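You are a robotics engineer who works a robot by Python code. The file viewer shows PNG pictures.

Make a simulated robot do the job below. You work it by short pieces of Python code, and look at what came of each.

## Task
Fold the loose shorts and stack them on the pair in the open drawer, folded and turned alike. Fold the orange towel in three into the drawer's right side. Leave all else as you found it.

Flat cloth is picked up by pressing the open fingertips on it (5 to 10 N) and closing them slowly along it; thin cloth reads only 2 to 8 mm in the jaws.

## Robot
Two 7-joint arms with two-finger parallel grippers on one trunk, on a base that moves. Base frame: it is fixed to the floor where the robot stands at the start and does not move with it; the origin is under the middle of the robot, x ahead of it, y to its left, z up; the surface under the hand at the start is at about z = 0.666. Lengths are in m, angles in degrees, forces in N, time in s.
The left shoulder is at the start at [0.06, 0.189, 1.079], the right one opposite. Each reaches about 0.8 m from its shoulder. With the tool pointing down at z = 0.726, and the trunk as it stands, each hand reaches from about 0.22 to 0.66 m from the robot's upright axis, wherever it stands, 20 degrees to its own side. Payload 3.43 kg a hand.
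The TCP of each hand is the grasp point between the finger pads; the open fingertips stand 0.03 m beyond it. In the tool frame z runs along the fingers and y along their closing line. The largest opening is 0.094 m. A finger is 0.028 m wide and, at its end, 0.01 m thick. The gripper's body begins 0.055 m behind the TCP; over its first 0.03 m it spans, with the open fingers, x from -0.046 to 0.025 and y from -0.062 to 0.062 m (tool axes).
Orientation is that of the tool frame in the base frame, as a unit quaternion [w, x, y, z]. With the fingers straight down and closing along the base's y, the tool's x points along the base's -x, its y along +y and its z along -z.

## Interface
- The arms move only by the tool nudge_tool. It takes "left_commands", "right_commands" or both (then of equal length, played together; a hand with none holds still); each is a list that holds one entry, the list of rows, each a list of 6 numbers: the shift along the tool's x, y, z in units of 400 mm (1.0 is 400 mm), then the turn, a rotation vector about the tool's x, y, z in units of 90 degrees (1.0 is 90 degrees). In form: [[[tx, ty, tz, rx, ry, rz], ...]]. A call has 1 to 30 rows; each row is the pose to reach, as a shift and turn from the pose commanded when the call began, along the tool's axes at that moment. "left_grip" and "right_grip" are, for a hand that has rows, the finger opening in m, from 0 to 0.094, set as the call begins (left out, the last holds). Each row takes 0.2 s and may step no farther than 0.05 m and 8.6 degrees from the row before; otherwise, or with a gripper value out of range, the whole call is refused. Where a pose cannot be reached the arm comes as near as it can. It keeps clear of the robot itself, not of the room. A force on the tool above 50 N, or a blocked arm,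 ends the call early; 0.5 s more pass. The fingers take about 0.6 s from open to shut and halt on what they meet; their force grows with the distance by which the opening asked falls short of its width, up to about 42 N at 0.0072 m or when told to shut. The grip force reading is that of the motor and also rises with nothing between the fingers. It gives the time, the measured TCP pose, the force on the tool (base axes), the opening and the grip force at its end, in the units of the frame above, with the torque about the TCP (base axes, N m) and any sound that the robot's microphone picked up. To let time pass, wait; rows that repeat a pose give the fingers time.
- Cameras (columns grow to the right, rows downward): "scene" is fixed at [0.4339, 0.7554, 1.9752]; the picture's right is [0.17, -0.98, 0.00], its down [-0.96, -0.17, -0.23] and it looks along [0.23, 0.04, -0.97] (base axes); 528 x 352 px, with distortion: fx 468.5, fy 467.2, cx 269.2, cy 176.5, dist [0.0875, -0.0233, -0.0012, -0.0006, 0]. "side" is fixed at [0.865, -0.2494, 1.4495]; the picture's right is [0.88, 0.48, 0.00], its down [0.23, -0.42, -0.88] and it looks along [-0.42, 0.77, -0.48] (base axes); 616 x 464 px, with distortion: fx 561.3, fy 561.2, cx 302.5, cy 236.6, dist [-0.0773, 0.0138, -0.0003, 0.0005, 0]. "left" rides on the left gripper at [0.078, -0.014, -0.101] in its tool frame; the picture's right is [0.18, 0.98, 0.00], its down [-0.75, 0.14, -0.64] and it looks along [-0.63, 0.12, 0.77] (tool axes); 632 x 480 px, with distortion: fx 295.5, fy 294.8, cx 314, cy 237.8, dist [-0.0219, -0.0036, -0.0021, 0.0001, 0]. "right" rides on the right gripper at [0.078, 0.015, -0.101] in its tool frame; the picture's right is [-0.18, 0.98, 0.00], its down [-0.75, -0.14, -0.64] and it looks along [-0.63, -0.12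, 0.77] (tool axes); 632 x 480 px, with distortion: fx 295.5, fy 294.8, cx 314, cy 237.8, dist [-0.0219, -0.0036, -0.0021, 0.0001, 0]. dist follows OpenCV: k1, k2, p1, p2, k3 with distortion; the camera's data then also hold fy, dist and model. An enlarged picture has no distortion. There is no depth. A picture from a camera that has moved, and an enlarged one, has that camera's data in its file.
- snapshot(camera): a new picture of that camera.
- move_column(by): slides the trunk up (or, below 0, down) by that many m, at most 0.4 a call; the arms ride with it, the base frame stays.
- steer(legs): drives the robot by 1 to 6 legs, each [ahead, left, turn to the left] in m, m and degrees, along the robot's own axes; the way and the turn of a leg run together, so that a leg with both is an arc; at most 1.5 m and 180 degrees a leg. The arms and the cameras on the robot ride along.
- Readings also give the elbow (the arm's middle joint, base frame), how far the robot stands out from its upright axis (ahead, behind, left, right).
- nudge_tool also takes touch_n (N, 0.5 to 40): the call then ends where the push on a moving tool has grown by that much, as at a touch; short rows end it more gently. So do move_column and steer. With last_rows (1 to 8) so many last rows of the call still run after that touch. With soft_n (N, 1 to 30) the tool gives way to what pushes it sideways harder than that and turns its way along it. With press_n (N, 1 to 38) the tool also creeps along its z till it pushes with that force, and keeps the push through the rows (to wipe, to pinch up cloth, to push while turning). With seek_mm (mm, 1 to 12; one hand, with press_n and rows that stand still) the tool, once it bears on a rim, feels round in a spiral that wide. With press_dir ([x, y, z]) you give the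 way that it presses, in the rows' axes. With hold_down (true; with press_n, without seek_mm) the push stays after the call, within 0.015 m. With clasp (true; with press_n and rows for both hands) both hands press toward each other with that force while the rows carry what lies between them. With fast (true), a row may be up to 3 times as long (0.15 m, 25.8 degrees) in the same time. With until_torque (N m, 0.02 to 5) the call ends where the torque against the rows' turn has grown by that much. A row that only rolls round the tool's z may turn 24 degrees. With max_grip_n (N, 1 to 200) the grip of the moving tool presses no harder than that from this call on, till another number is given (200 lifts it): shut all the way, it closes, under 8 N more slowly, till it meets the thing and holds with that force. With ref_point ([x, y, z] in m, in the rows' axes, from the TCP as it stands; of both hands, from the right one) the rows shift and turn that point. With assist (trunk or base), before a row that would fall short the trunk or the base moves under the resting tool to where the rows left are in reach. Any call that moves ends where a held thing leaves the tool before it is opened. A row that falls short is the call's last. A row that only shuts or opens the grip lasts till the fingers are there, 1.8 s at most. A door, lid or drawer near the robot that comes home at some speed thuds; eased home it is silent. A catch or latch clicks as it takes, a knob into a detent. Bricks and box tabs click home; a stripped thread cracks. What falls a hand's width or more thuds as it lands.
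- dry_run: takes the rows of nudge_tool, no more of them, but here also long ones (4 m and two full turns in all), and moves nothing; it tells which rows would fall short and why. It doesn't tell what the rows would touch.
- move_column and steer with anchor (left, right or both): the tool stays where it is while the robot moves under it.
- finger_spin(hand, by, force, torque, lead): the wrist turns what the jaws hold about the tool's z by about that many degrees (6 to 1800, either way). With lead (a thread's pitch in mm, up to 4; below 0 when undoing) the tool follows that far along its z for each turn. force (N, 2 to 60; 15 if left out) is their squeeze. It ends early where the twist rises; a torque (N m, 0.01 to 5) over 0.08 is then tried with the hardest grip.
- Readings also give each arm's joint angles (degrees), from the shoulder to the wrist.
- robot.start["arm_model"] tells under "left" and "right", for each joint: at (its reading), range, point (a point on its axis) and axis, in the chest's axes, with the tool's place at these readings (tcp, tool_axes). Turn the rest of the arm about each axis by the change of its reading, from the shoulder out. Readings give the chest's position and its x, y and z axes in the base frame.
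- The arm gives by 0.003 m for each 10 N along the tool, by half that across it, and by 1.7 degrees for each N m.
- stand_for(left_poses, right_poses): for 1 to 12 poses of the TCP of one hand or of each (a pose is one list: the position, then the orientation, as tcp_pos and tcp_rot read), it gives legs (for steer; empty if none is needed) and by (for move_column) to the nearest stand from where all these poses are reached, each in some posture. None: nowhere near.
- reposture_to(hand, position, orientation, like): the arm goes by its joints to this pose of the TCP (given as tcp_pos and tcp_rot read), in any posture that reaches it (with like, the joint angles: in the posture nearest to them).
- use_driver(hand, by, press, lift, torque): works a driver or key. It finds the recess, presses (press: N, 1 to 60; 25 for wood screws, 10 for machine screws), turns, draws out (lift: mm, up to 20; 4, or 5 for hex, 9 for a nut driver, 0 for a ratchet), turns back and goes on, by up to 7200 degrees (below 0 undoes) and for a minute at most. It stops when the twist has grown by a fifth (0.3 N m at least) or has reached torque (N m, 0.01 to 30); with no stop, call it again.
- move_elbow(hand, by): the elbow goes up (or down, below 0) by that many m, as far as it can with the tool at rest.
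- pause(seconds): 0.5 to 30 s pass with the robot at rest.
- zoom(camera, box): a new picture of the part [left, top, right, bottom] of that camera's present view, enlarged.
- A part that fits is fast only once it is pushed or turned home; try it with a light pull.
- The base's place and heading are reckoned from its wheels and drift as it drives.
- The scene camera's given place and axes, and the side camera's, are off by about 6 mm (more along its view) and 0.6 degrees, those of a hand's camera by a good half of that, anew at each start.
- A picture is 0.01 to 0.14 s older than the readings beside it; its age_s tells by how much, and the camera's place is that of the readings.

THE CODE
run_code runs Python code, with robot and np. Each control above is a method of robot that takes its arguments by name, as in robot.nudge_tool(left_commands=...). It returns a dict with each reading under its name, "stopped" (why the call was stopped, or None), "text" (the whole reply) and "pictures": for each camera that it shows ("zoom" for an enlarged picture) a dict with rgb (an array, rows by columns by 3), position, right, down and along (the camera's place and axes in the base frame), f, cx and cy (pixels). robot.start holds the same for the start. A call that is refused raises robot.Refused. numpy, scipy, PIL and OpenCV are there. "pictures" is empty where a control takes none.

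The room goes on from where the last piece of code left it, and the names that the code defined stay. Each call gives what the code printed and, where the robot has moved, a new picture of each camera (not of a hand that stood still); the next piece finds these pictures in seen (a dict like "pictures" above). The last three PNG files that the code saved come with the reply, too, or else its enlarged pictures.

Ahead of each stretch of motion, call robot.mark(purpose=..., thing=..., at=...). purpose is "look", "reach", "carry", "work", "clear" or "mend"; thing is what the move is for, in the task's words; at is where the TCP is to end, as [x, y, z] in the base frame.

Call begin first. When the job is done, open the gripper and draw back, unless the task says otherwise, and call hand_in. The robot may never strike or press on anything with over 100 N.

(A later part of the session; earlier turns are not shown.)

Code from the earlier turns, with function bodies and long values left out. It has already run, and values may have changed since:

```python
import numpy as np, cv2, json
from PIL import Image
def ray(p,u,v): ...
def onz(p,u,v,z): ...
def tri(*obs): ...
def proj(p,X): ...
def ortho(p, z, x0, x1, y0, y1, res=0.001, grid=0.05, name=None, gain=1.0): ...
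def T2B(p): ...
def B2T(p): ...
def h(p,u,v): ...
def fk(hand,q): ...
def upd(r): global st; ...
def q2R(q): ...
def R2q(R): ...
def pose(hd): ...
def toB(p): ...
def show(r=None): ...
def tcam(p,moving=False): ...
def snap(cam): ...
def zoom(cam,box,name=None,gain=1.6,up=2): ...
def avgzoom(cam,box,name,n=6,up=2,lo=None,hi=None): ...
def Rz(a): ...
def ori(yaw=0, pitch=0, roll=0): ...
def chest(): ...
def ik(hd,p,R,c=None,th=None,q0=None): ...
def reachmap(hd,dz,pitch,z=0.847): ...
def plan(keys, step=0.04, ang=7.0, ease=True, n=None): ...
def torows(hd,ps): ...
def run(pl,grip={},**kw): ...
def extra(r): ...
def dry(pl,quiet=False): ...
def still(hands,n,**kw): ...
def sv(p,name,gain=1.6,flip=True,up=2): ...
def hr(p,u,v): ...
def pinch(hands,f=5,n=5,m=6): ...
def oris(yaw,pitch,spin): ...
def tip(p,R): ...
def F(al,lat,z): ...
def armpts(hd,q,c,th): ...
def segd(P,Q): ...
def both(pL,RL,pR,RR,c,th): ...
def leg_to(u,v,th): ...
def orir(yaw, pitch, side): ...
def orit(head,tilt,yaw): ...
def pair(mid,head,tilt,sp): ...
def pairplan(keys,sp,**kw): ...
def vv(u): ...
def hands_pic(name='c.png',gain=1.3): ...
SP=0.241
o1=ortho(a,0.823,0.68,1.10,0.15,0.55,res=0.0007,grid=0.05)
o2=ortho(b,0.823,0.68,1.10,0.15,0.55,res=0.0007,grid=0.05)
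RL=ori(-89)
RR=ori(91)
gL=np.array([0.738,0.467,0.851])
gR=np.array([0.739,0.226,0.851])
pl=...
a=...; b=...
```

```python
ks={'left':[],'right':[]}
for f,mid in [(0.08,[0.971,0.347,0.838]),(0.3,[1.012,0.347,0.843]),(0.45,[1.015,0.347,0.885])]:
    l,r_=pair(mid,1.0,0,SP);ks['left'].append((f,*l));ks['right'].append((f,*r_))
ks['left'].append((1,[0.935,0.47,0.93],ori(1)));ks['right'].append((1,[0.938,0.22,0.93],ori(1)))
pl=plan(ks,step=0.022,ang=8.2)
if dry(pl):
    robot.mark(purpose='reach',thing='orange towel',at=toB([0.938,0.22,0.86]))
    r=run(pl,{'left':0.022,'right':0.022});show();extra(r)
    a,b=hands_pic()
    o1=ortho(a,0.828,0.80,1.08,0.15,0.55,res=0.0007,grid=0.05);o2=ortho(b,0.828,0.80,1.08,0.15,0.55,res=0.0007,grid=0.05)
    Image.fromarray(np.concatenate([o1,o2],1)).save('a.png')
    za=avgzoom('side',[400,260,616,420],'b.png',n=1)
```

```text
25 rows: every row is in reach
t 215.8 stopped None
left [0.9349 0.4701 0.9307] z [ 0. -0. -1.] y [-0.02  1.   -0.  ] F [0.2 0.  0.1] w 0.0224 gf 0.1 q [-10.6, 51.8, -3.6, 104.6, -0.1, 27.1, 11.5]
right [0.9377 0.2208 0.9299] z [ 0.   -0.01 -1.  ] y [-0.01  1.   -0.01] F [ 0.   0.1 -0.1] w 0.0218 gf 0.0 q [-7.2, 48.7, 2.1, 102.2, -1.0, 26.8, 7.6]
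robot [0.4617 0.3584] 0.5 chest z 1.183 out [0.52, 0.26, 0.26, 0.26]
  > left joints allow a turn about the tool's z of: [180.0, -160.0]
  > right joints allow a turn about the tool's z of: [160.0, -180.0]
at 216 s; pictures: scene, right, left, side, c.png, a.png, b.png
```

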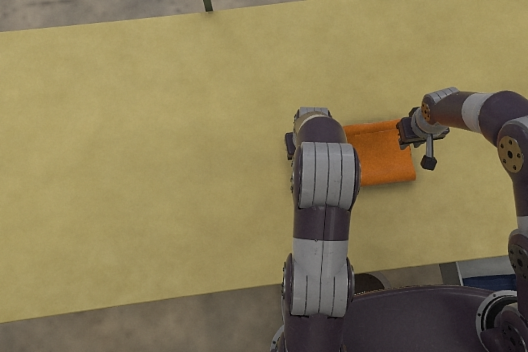

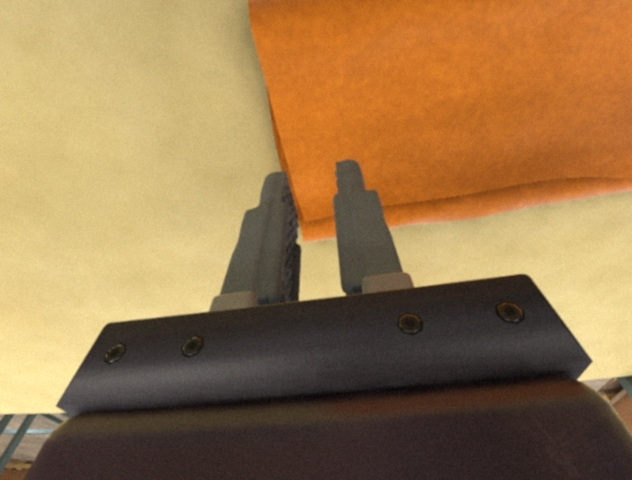

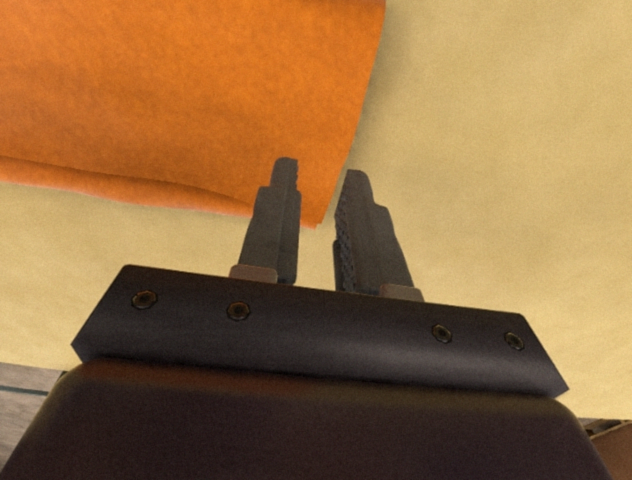

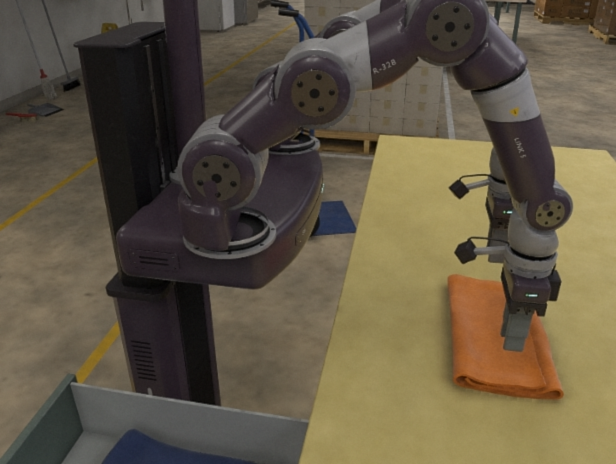

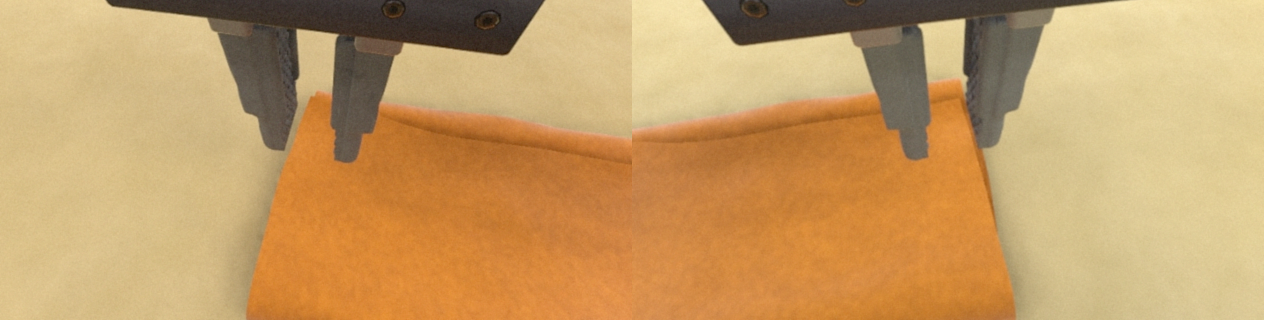

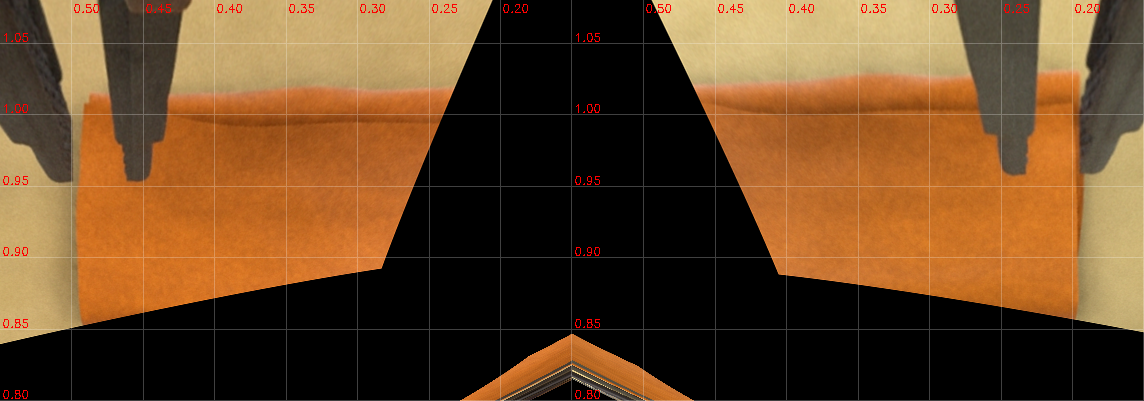

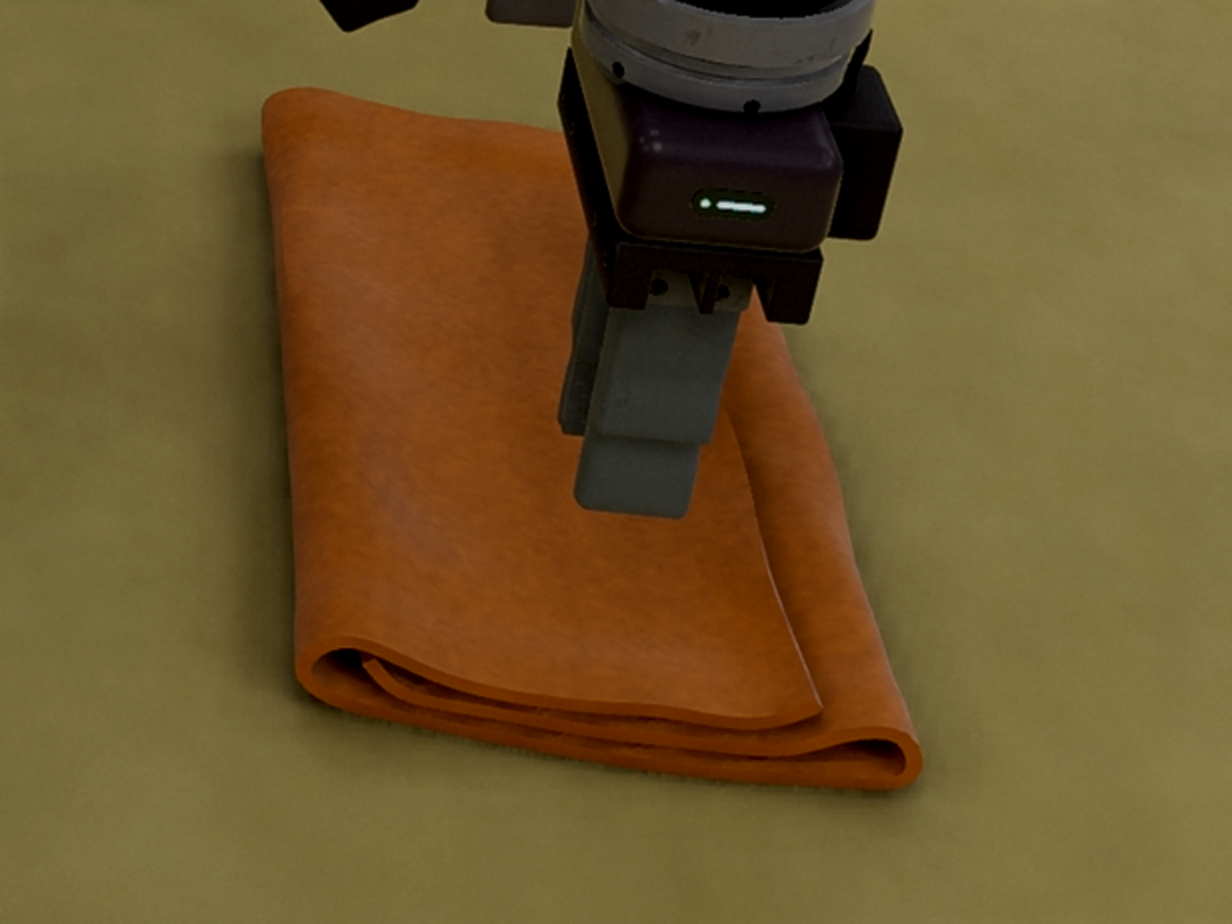

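```python
RT0=ori(1)
gL=np.array([0.932,0.452,0.861]);gR=np.array([0.936,0.238,0.861])
pl=plan({'left':[(0.6,gL+[0,0,0.025],RT0),(1,gL,RT0)],'right':[(0.6,gR+[0,0,0.025],RT0),(1,gR,RT0)]},step=0.02)
chk=plan({'left':[(1,gL+[0,-0.027,0],RT0)],'right':[(1,gR+[0,0.027,0],RT0)]})
if dry(pl) and dry(chk):
    r=run(pl,{'left':0.066,'right':0.066})
    r=still(['left','right'],5,press_n=8);show()
    d=[0.013,0.024,0.026,0.026,0.026,0.026,0.026]
    r=upd(robot.nudge_tool(left_commands=[[[0,-x/0.4,0,0,0,0] for x in d]],right_commands=[[[0,x/0.4,0,0,0,0] for x in d]],left_grip=0.0,right_grip=0.0,press_n=8,max_grip_n=40));show();extra(r)
    a,b=hands_pic()
    za=avgzoom('side',[400,260,616,420],'b.png',n=1)
```

```text
5 rows: every row is in reach
3 rows: every row is in reach
t 218.5 stopped None
left [0.9313 0.4521 0.8566] z [ 0. -0. -1.] y [-0.02  1.   -0.  ] F [0.7 0.4 6.1] w 0.0663 gf 0.0 q [-13.0, 61.7, -0.3, 98.4, 0.0, 20.1, 13.8]
right [0.9358 0.238  0.8584] z [ 0.  0. -1.] y [-0.02  1.    0.  ] F [-0.6 -0.9  7. ] w 0.0657 gf 0.0 q [-9.3, 58.5, 5.1, 96.2, 0.2, 20.0, 8.7]
robot [0.4617 0.3584] 0.5 chest z 1.1832 out [0.52, 0.26, 0.27, 0.26]
t 221.0 stopped None
left [0.9321 0.4267 0.8558] z [ 0.   -0.01 -1.  ] y [-0.03  1.   -0.01] F [-0.7  0.9  8.2] w 0.0123 gf 40.8 q [-16.2, 62.5, -0.5, 96.5, 0.9, 21.4, 16.3]
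right [0.936  0.2642 0.8589] z [ 0.    0.01 -1.  ] y [-0.02  1.    0.01] F [1.2 0.5 6.9] w 0.013 gf 38.5 q [-12.7, 58.8, 5.0, 94.9, 0.8, 20.8, 11.3]
robot [0.4617 0.3584] 0.5 chest z 1.183 out [0.52, 0.26, 0.27, 0.27]
  > left joints allow a turn about the tool's z of: [190.0, -150.0]
  > right joints allow a turn about the tool's z of: [160.0, -180.0]
at 221 s; pictures: scene, right, left, side, c.png, b.png
```

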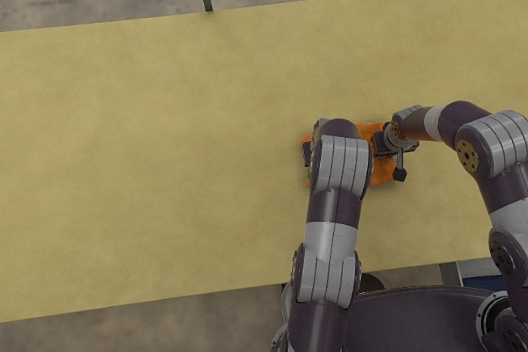

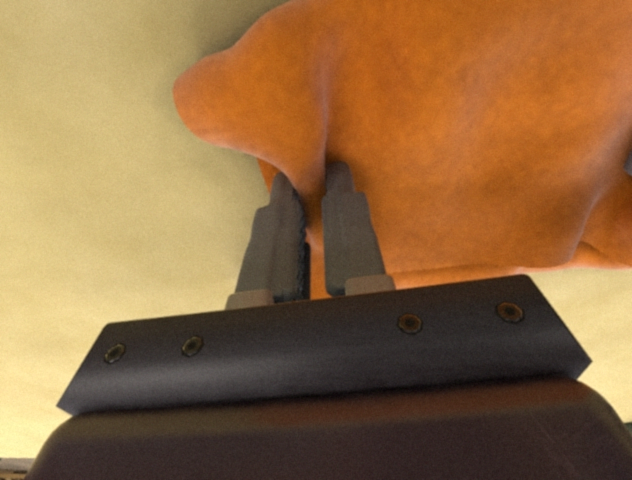

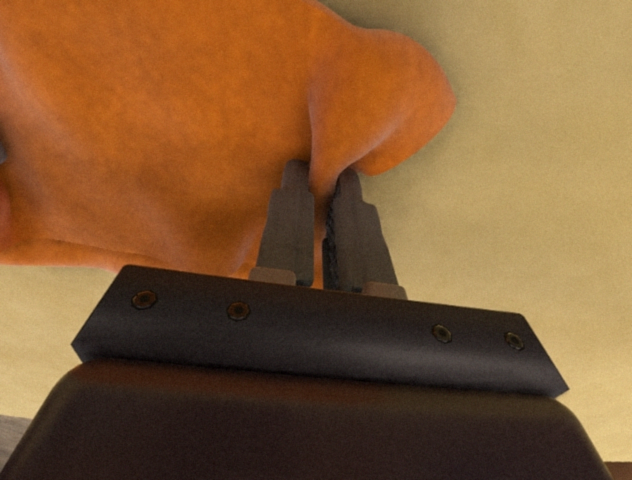

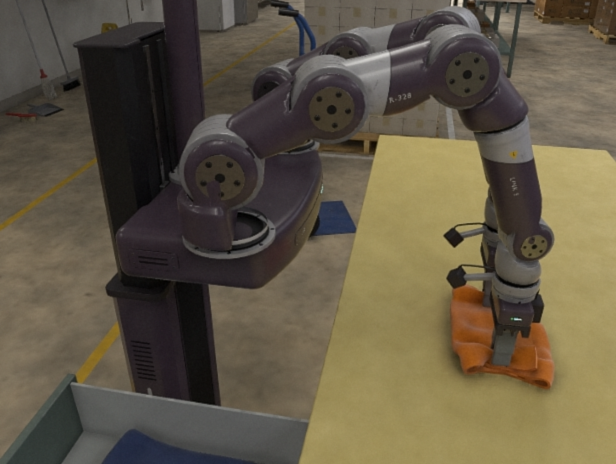

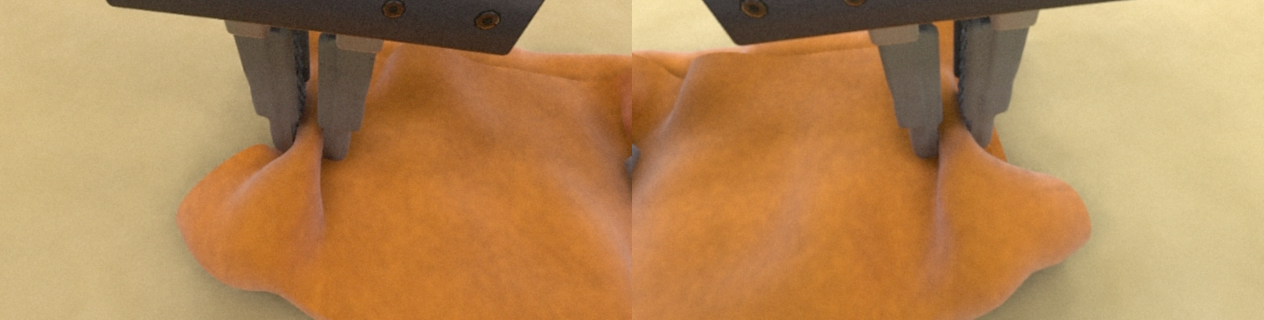

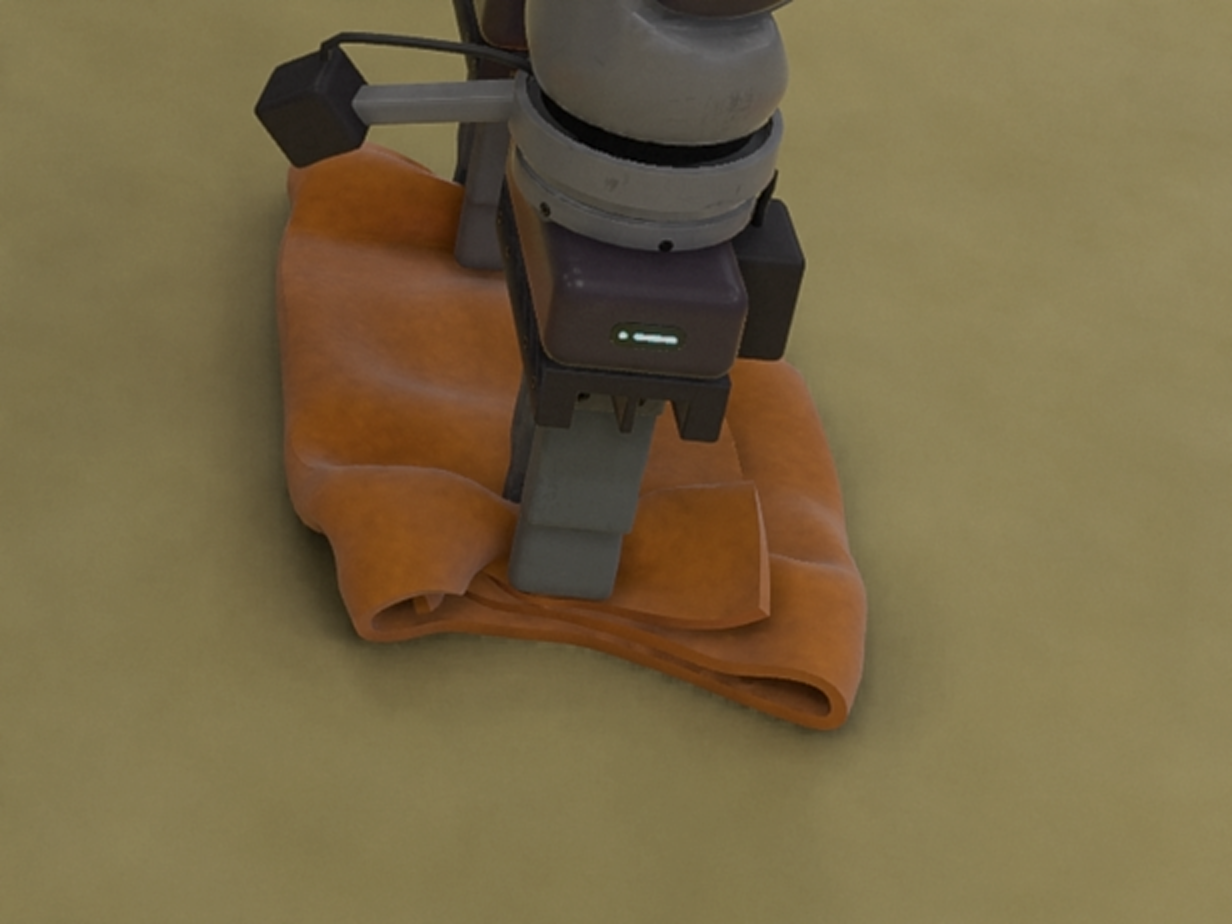

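```python
pl=plan({'left':[(0.4,[0.932,0.4275,0.895],RT0),(1,[0.93,0.4275,0.965],RT0)],'right':[(0.4,[0.935,0.263,0.897],RT0),(1,[0.932,0.263,0.967],RT0)]},step=0.022)
if dry(pl):
    robot.mark(purpose='carry',thing='folded orange towel',at=toB([0.36,-0.38,0.71]))
    r=run(pl);show();extra(r)
    a,b=hands_pic()
    za=avgzoom('side',[400,240,616,400],'b.png',n=1)
```

```text
7 rows: every row is in reach
t 222.8 stopped None
left [0.9302 0.4261 0.9626] z [-0.01 -0.   -1.  ] y [-0.01  1.   -0.  ] F [ 0.2  0.  -0.2] w 0.012 gf 39.2 q [-16.4, 47.8, -3.1, 102.9, 0.2, 32.7, 16.6]
right [0.9314 0.2629 0.9636] z [-0.01 -0.   -1.  ] y [-0.02  1.   -0.  ] F [-0.   0.3 -0.4] w 0.0127 gf 37.0 q [-12.8, 44.2, 2.2, 101.8, 0.1, 32.2, 12.0]
robot [0.4617 0.3584] 0.5 chest z 1.183 out [0.52, 0.26, 0.27, 0.27]
  > left joints allow a turn about the tool's z of: [190.0, -150.0]
  > right joints allow a turn about the tool's z of: [160.0, -180.0]
at 223 s; pictures: scene, right, left, side, c.png, b.png
```

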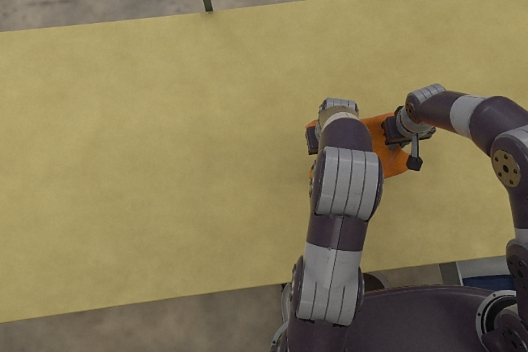

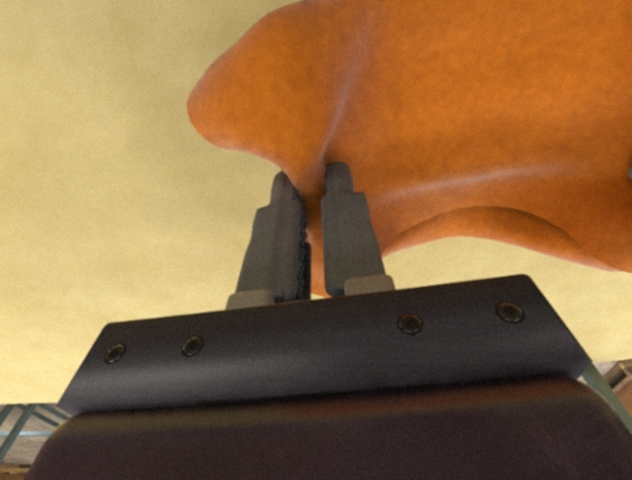

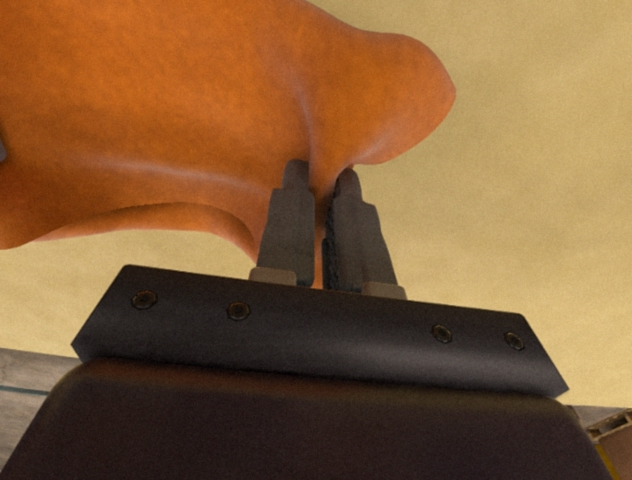

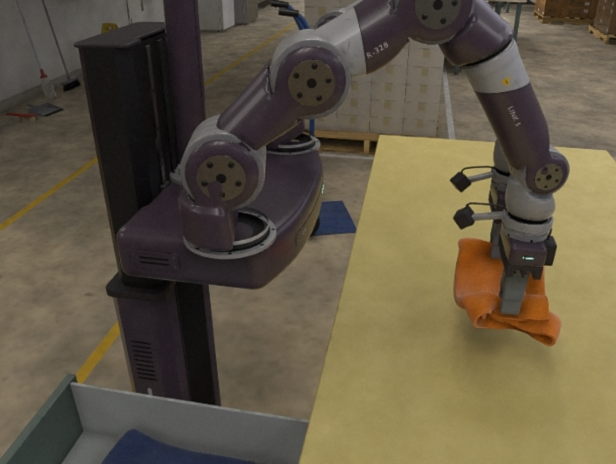

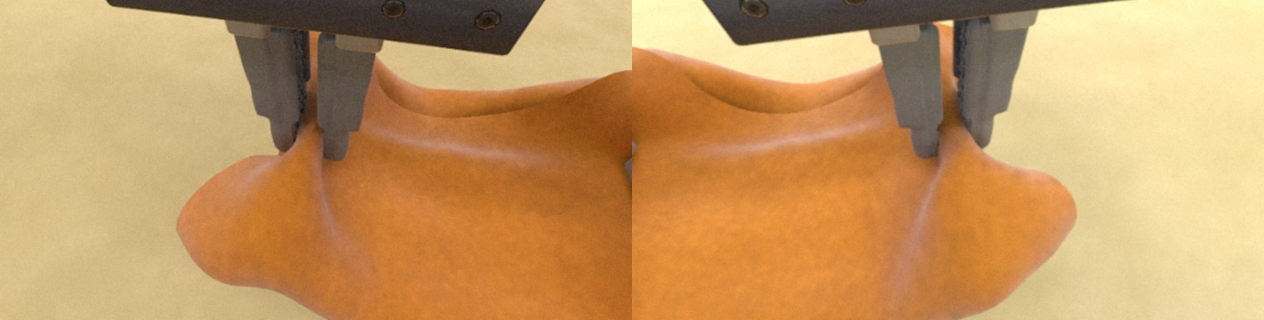

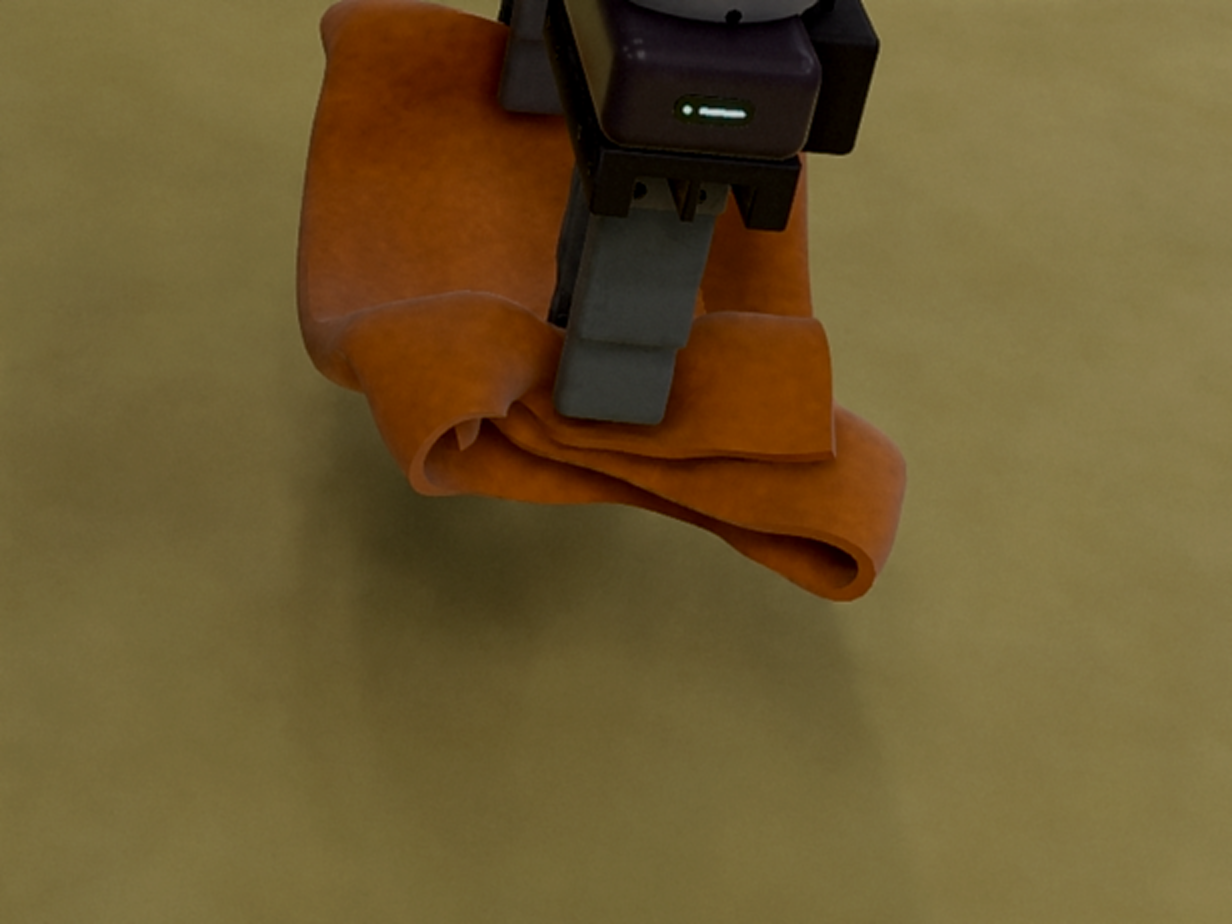

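```python
lg=leg_to(0.455,0.16,-90);print(lg)
r=upd(robot.steer(legs=[lg]));show();extra(r)
a,b=hands_pic()
o1=ortho(a,0.666,0.15,0.75,-0.62,0.05,res=0.0011,gain=1.4);o2=ortho(b,0.666,0.15,0.75,-0.62,0.05,res=0.0011,gain=1.4)
Image.fromarray(np.concatenate([o1,o2],1)).save('a.png')
```

```text
[0.1500396120255077, -0.16199180512423977, -90.5]
t 227.5 stopped None
left [ 0.5124 -0.3136  0.9619] z [ 0.  0. -1.] y [ 1.   -0.01  0.  ] F [ 0.  -0.2 -0.2] w 0.0115 gf 37.6 q [-16.4, 47.7, -2.9, 103.1, -0.1, 32.3, 16.7]
right [ 0.3483 -0.3124  0.9642] z [-0.    0.01 -1.  ] y [ 1.  0. -0.] F [ 0.4  0.1 -0.6] w 0.0121 gf 34.4 q [-12.8, 44.1, 2.2, 101.8, 0.1, 32.3, 12.1]
robot [0.4472 0.1585] -90.7 chest z 1.1829 out [0.52, 0.26, 0.27, 0.27]
  > cut short: leg 1
at 228 s; pictures: scene, right, left, side, c.png, a.png
```

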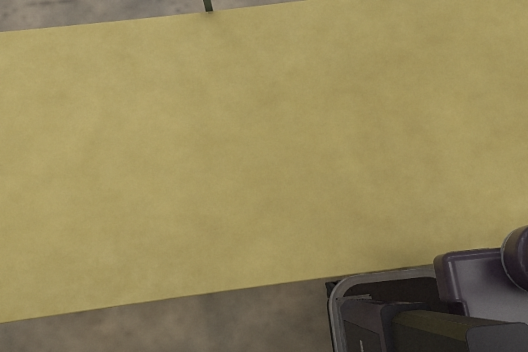

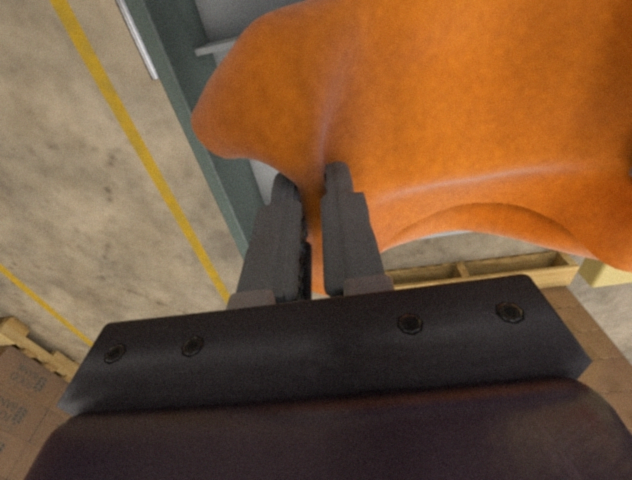

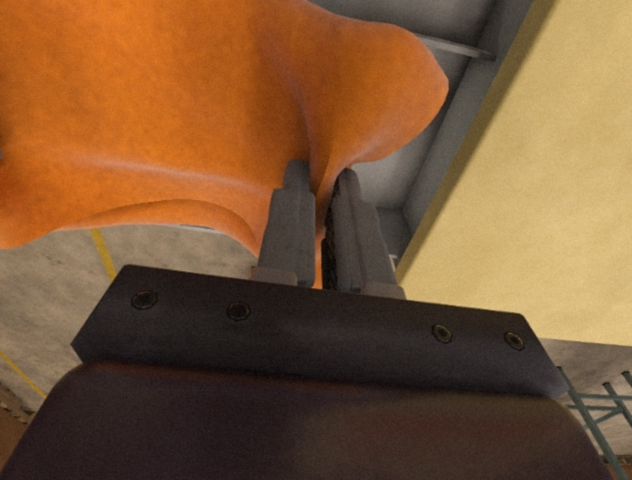

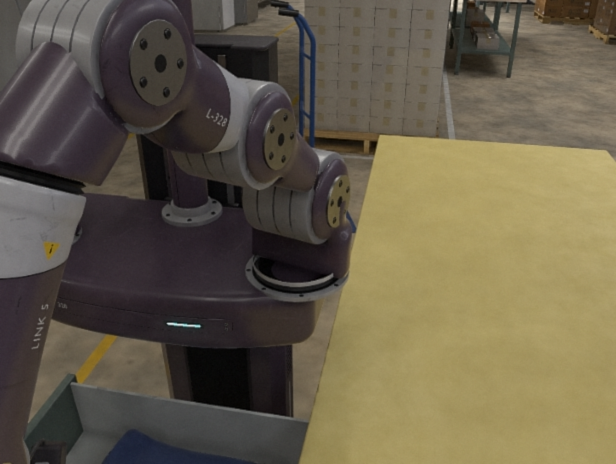

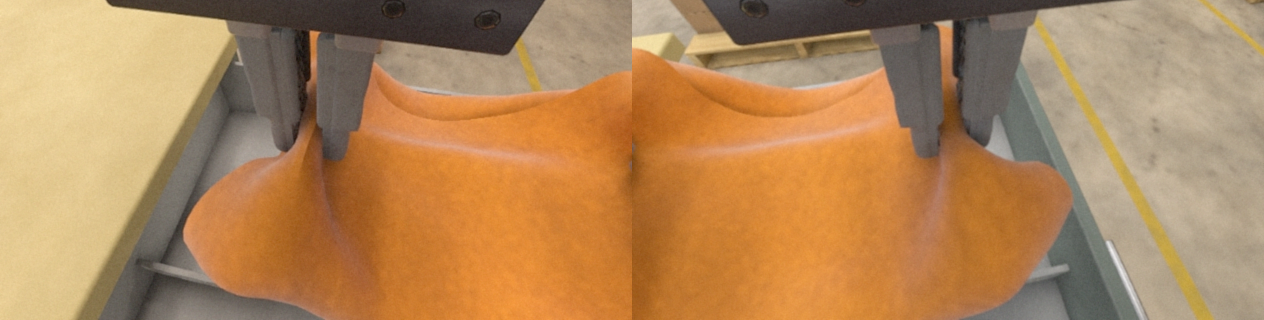

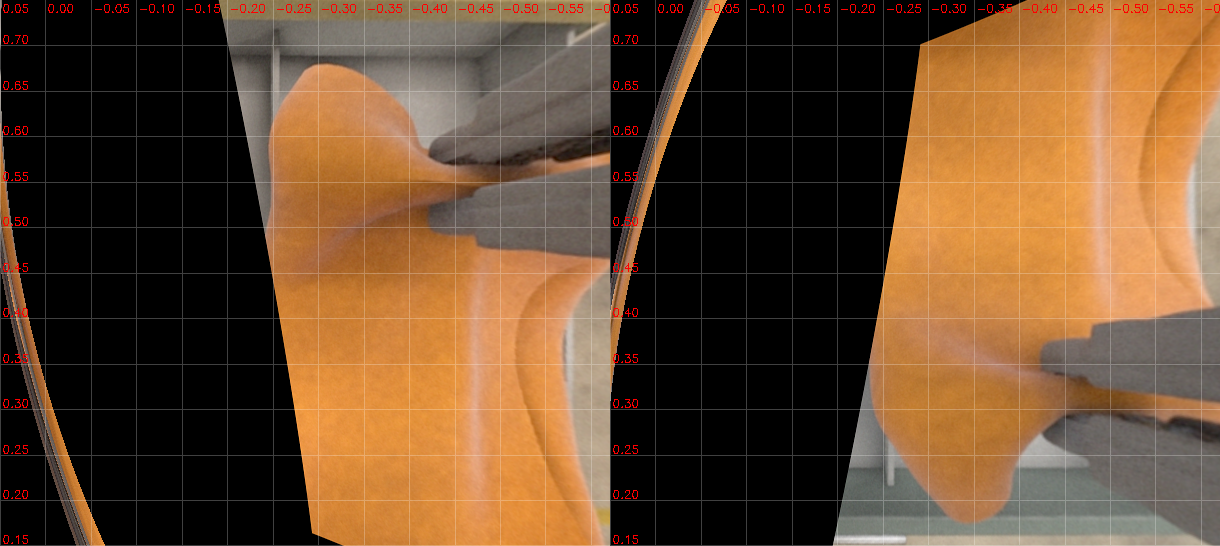

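```python
print(r['text'][-300:])
Rd=ori(-90)
ks={'left':[],'right':[]}
for f,v,z in [(0.35,-0.375,0.865),(0.7,-0.388,0.765),(0.85,-0.382,0.735),(1,-0.369,0.708)]:
    ks['left'].append((f,[0.532,v,z-0.001],Rd));ks['right'].append((f,[0.368,v,z+0.001],Rd))
pl=plan(ks,step=0.024)
if dry(pl):
    r=run(pl);show();extra(r)
    a,b=hands_pic(gain=1.5)
```

```text
[0.3369, -0.0561, 1.382]
trunk travel left (down, up): [-0.755, 0.235]
robot x, y, heading: [0.3771, 0.273, -73.4]
stands out: [0.52, 0.26, 0.27, 0.27]
chest position: [0.3788, 0.2711, 1.1829]
chest axes: [[0.2882, -0.9576, -0.002], [0.9576, 0.2882, -0.0004], [0.001, -0.0018, 1.0]]
cut short: leg 1
16 rows: every row is in reach
t 231.2 stopped None
left [ 0.5315 -0.3694  0.7075] z [ 0.  0. -1.] y [ 1. -0.  0.] F [ 0.5 -0.4  2.1] w 0.0115 gf 37.0 q [-12.2, 93.0, -1.1, 59.6, -0.1, 28.4, 12.7]
right [ 0.368  -0.3692  0.7095] z [ 0. -0. -1.] y [ 1. -0.  0.] F [-0.2 -0.4  2.4] w 0.0121 gf 34.7 q [-13.7, 91.9, 1.8, 56.4, 0.3, 29.7, 12.9]
robot [0.4472 0.1585] -90.6 chest z 1.183 out [0.58, 0.26, 0.27, 0.27]
  > left joints allow a turn about the tool's z of: [180.0, -160.0]
  > right joints allow a turn about the tool's z of: [160.0, -180.0]
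at 231 s; pictures: scene, right, left, side, c.png
```

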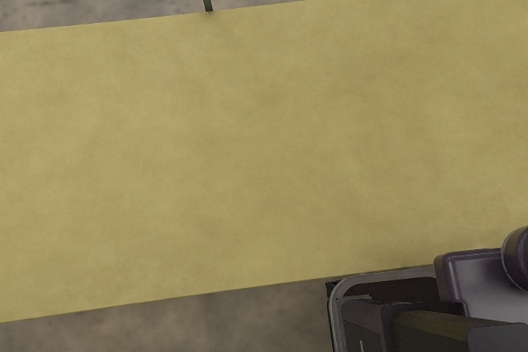

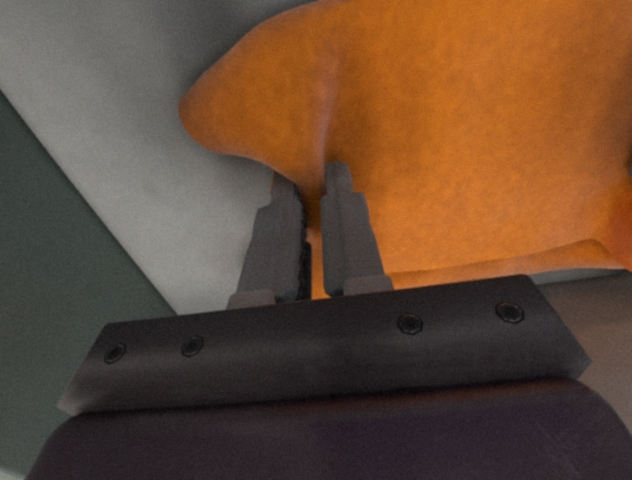

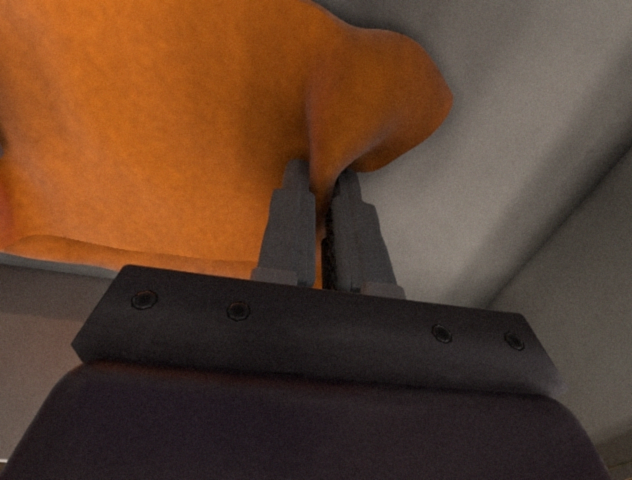

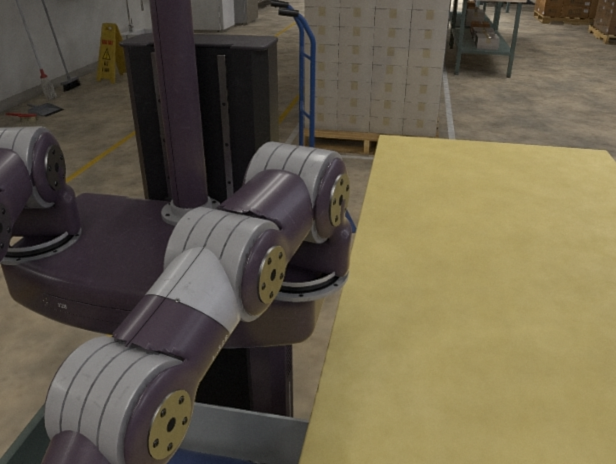

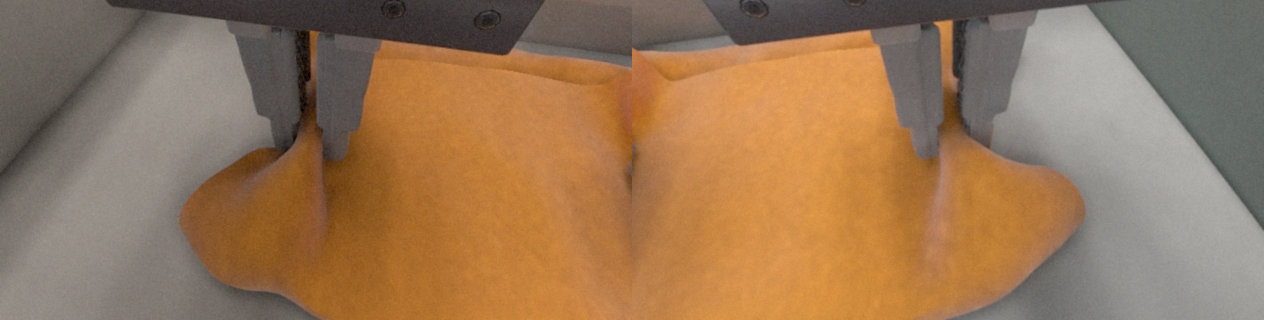

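```python
robot.mark(purpose='clear',thing='folded orange towel',at=toB([0.36,-0.30,0.90]))
pL,RL=pose('left');pR,RR=pose('right')
d=[0.02,0.026,0.028,0.028]
pl={'left':[(pL+[x,0,0],RL) for x in d],'right':[(pR-[x,0,0],RR) for x in d]}
r=run(pl,{'left':0.066,'right':0.066});show()
hands_pic('a.png',gain=1.5)
pl=plan({'left':[(0.3,[0.558,-0.368,0.76],Rd),(1,[0.535,-0.27,0.92],Rd)],'right':[(0.3,[0.342,-0.368,0.762],Rd),(1,[0.355,-0.27,0.92],Rd)]},step=0.035)
if dry(pl):
    r=run(pl);show();extra(r)
    a,b=hands_pic(gain=1.5)
    o1=ortho(a,0.678,0.2,0.72,-0.55,-0.1,res=0.0008,gain=1.4);o2=ortho(b,0.678,0.2,0.72,-0.55,-0.1,res=0.0008,gain=1.4)
    Image.fromarray(np.concatenate([o1,o2],1)).save('b.png')
```

```text
t 232.3 stopped None
left [ 0.5593 -0.3698  0.7064] z [-0.  0. -1.] y [ 1.  0. -0.] F [-0.2 -0.2  0.7] w 0.0658 gf 0.0 q [-8.8, 92.1, -0.2, 60.9, 0.1, 27.3, 9.4]
right [ 0.3399 -0.3688  0.7089] z [ 0.  0. -1.] y [1. 0. 0.] F [ 0.6 -0.2  0.5] w 0.0659 gf 0.1 q [-10.3, 90.6, 2.9, 58.2, 0.4, 28.2, 9.4]
robot [0.4472 0.1585] -90.6 chest z 1.1831 out [0.58, 0.26, 0.26, 0.27]
10 rows: every row is in reach
t 235.3 stopped None
left [ 0.535  -0.2673  0.9201] z [-0.   -0.01 -1.  ] y [ 1.   -0.01 -0.  ] F [ 0.1 -0.1  0.1] w 0.0658 gf 0.1 q [-15.1, 42.8, 9.0, 109.3, -0.3, 18.4, 15.5]
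right [ 0.3556 -0.2693  0.9207] z [-0.01  0.   -1.  ] y [ 1.   -0.   -0.01] F [-0.1 -0.1 -0.2] w 0.0659 gf 0.1 q [-15.5, 41.2, 12.8, 105.6, -1.0, 20.4, 15.9]
robot [0.4472 0.1585] -90.6 chest z 1.183 out [0.48, 0.26, 0.27, 0.27]
  > left joints allow a turn about the tool's z of: [190.0, -150.0]
  > right joints allow a turn about the tool's z of: [150.0, -190.0]
at 235 s; pictures: scene, right, left, side, a.png, c.png, b.png
```

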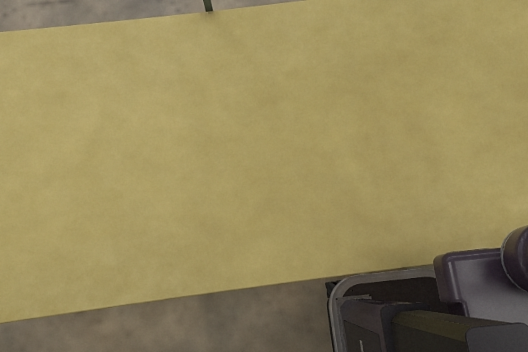

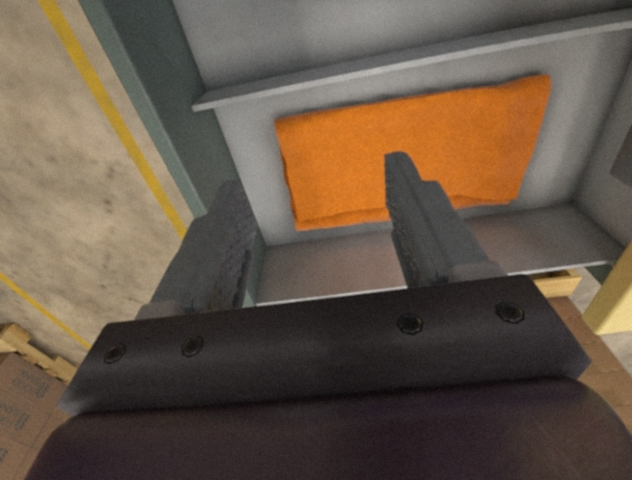

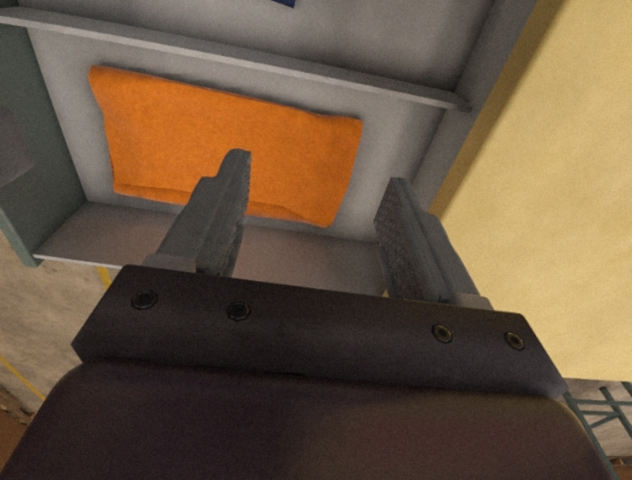

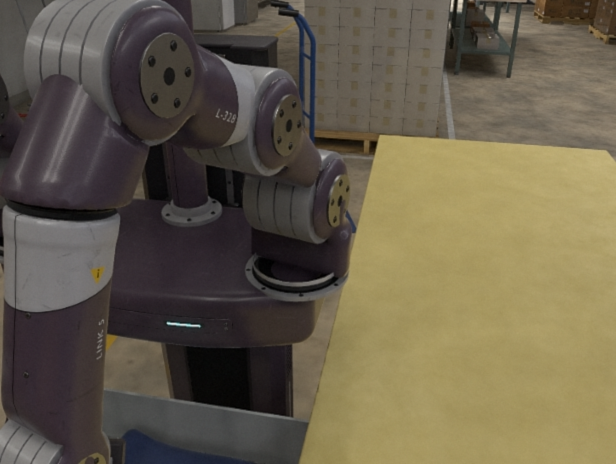

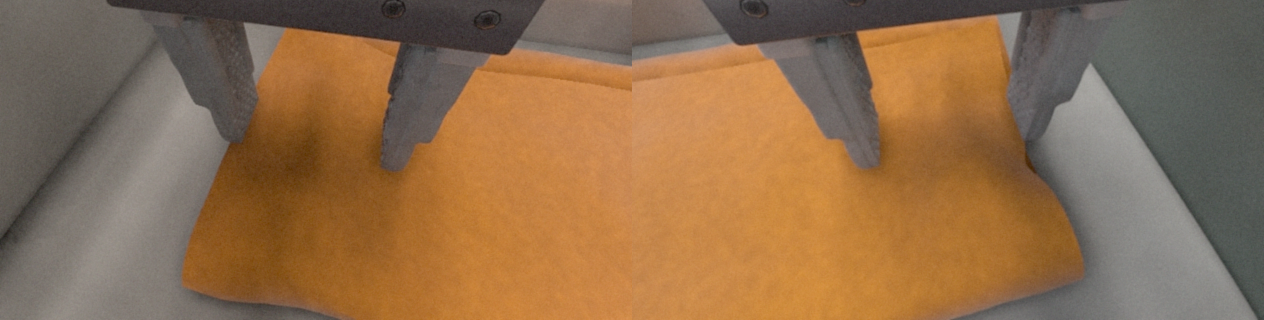

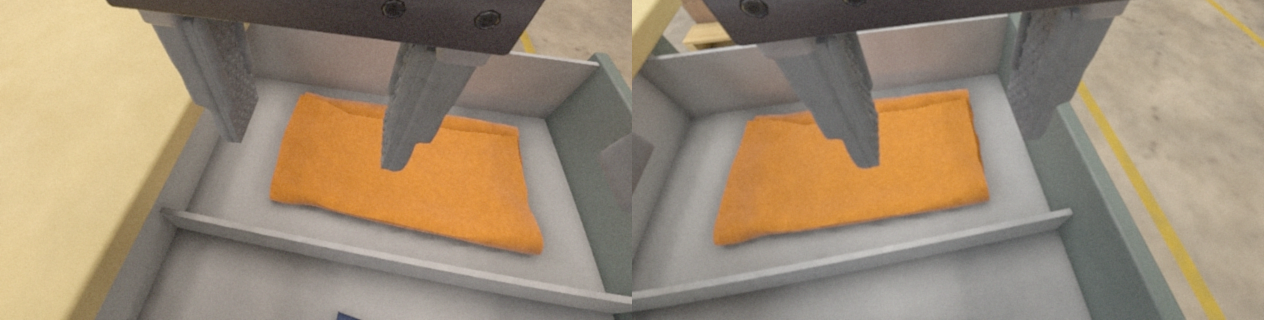

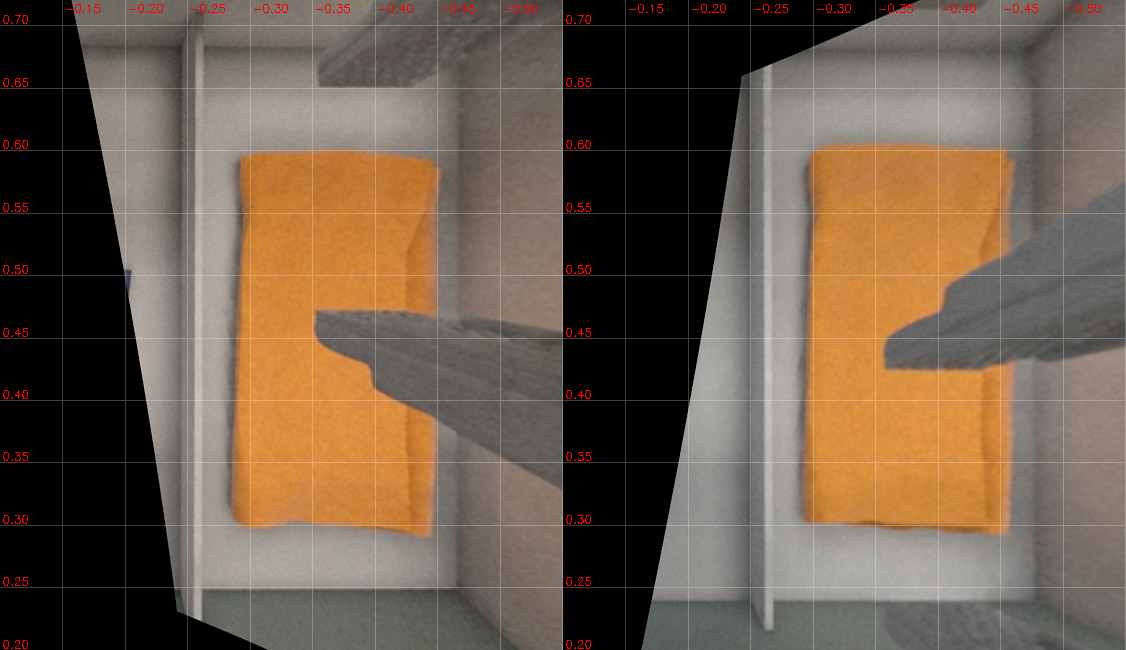

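```python
pl=plan({'left':[(1,[0.56,-0.13,1.06],Rd)],'right':[(1,[0.33,-0.13,1.06],Rd)]},step=0.035)
if not dry(pl):
    pl=plan({'left':[(1,[0.56,-0.16,1.02],Rd)],'right':[(1,[0.33,-0.16,1.02],Rd)]},step=0.035)
if dry(pl):
    robot.mark(purpose='clear',thing='drawer',at=toB(pl['right'][-1][0]))
    r=run(pl,{'left':0.094,'right':0.094});show();extra(r)
    a,b=hands_pic(gain=1.5)
    za=avgzoom('side',[0,330,330,464],'a.png',n=2)
```

```text
8 rows: every row is in reach
8 rows: every row is in reach
t 238.0 stopped None
left [ 0.5591 -0.1312  1.0597] z [-0. -0. -1.] y [ 1.  0. -0.] F [ 0.2 -0.3 -0.1] w 0.0938 gf 0.1 q [-18.3, 5.1, 7.0, 139.8, -0.1, 28.0, 19.0]
right [ 0.3303 -0.1307  1.0587] z [ 0. -0. -1.] y [ 1. -0.  0.] F [ 0.3  0.1 -0.1] w 0.0939 gf 0.0 q [-17.7, 3.2, 10.7, 137.6, 0.2, 28.3, 16.9]
robot [0.4472 0.1585] -90.6 chest z 1.181 out [0.34, 0.26, 0.27, 0.27]
  > left joints allow a turn about the tool's z of: [190.0, -150.0]
  > right joints allow a turn about the tool's z of: [150.0, -190.0]
at 238 s; pictures: scene, right, left, side, c.png, a.png
```

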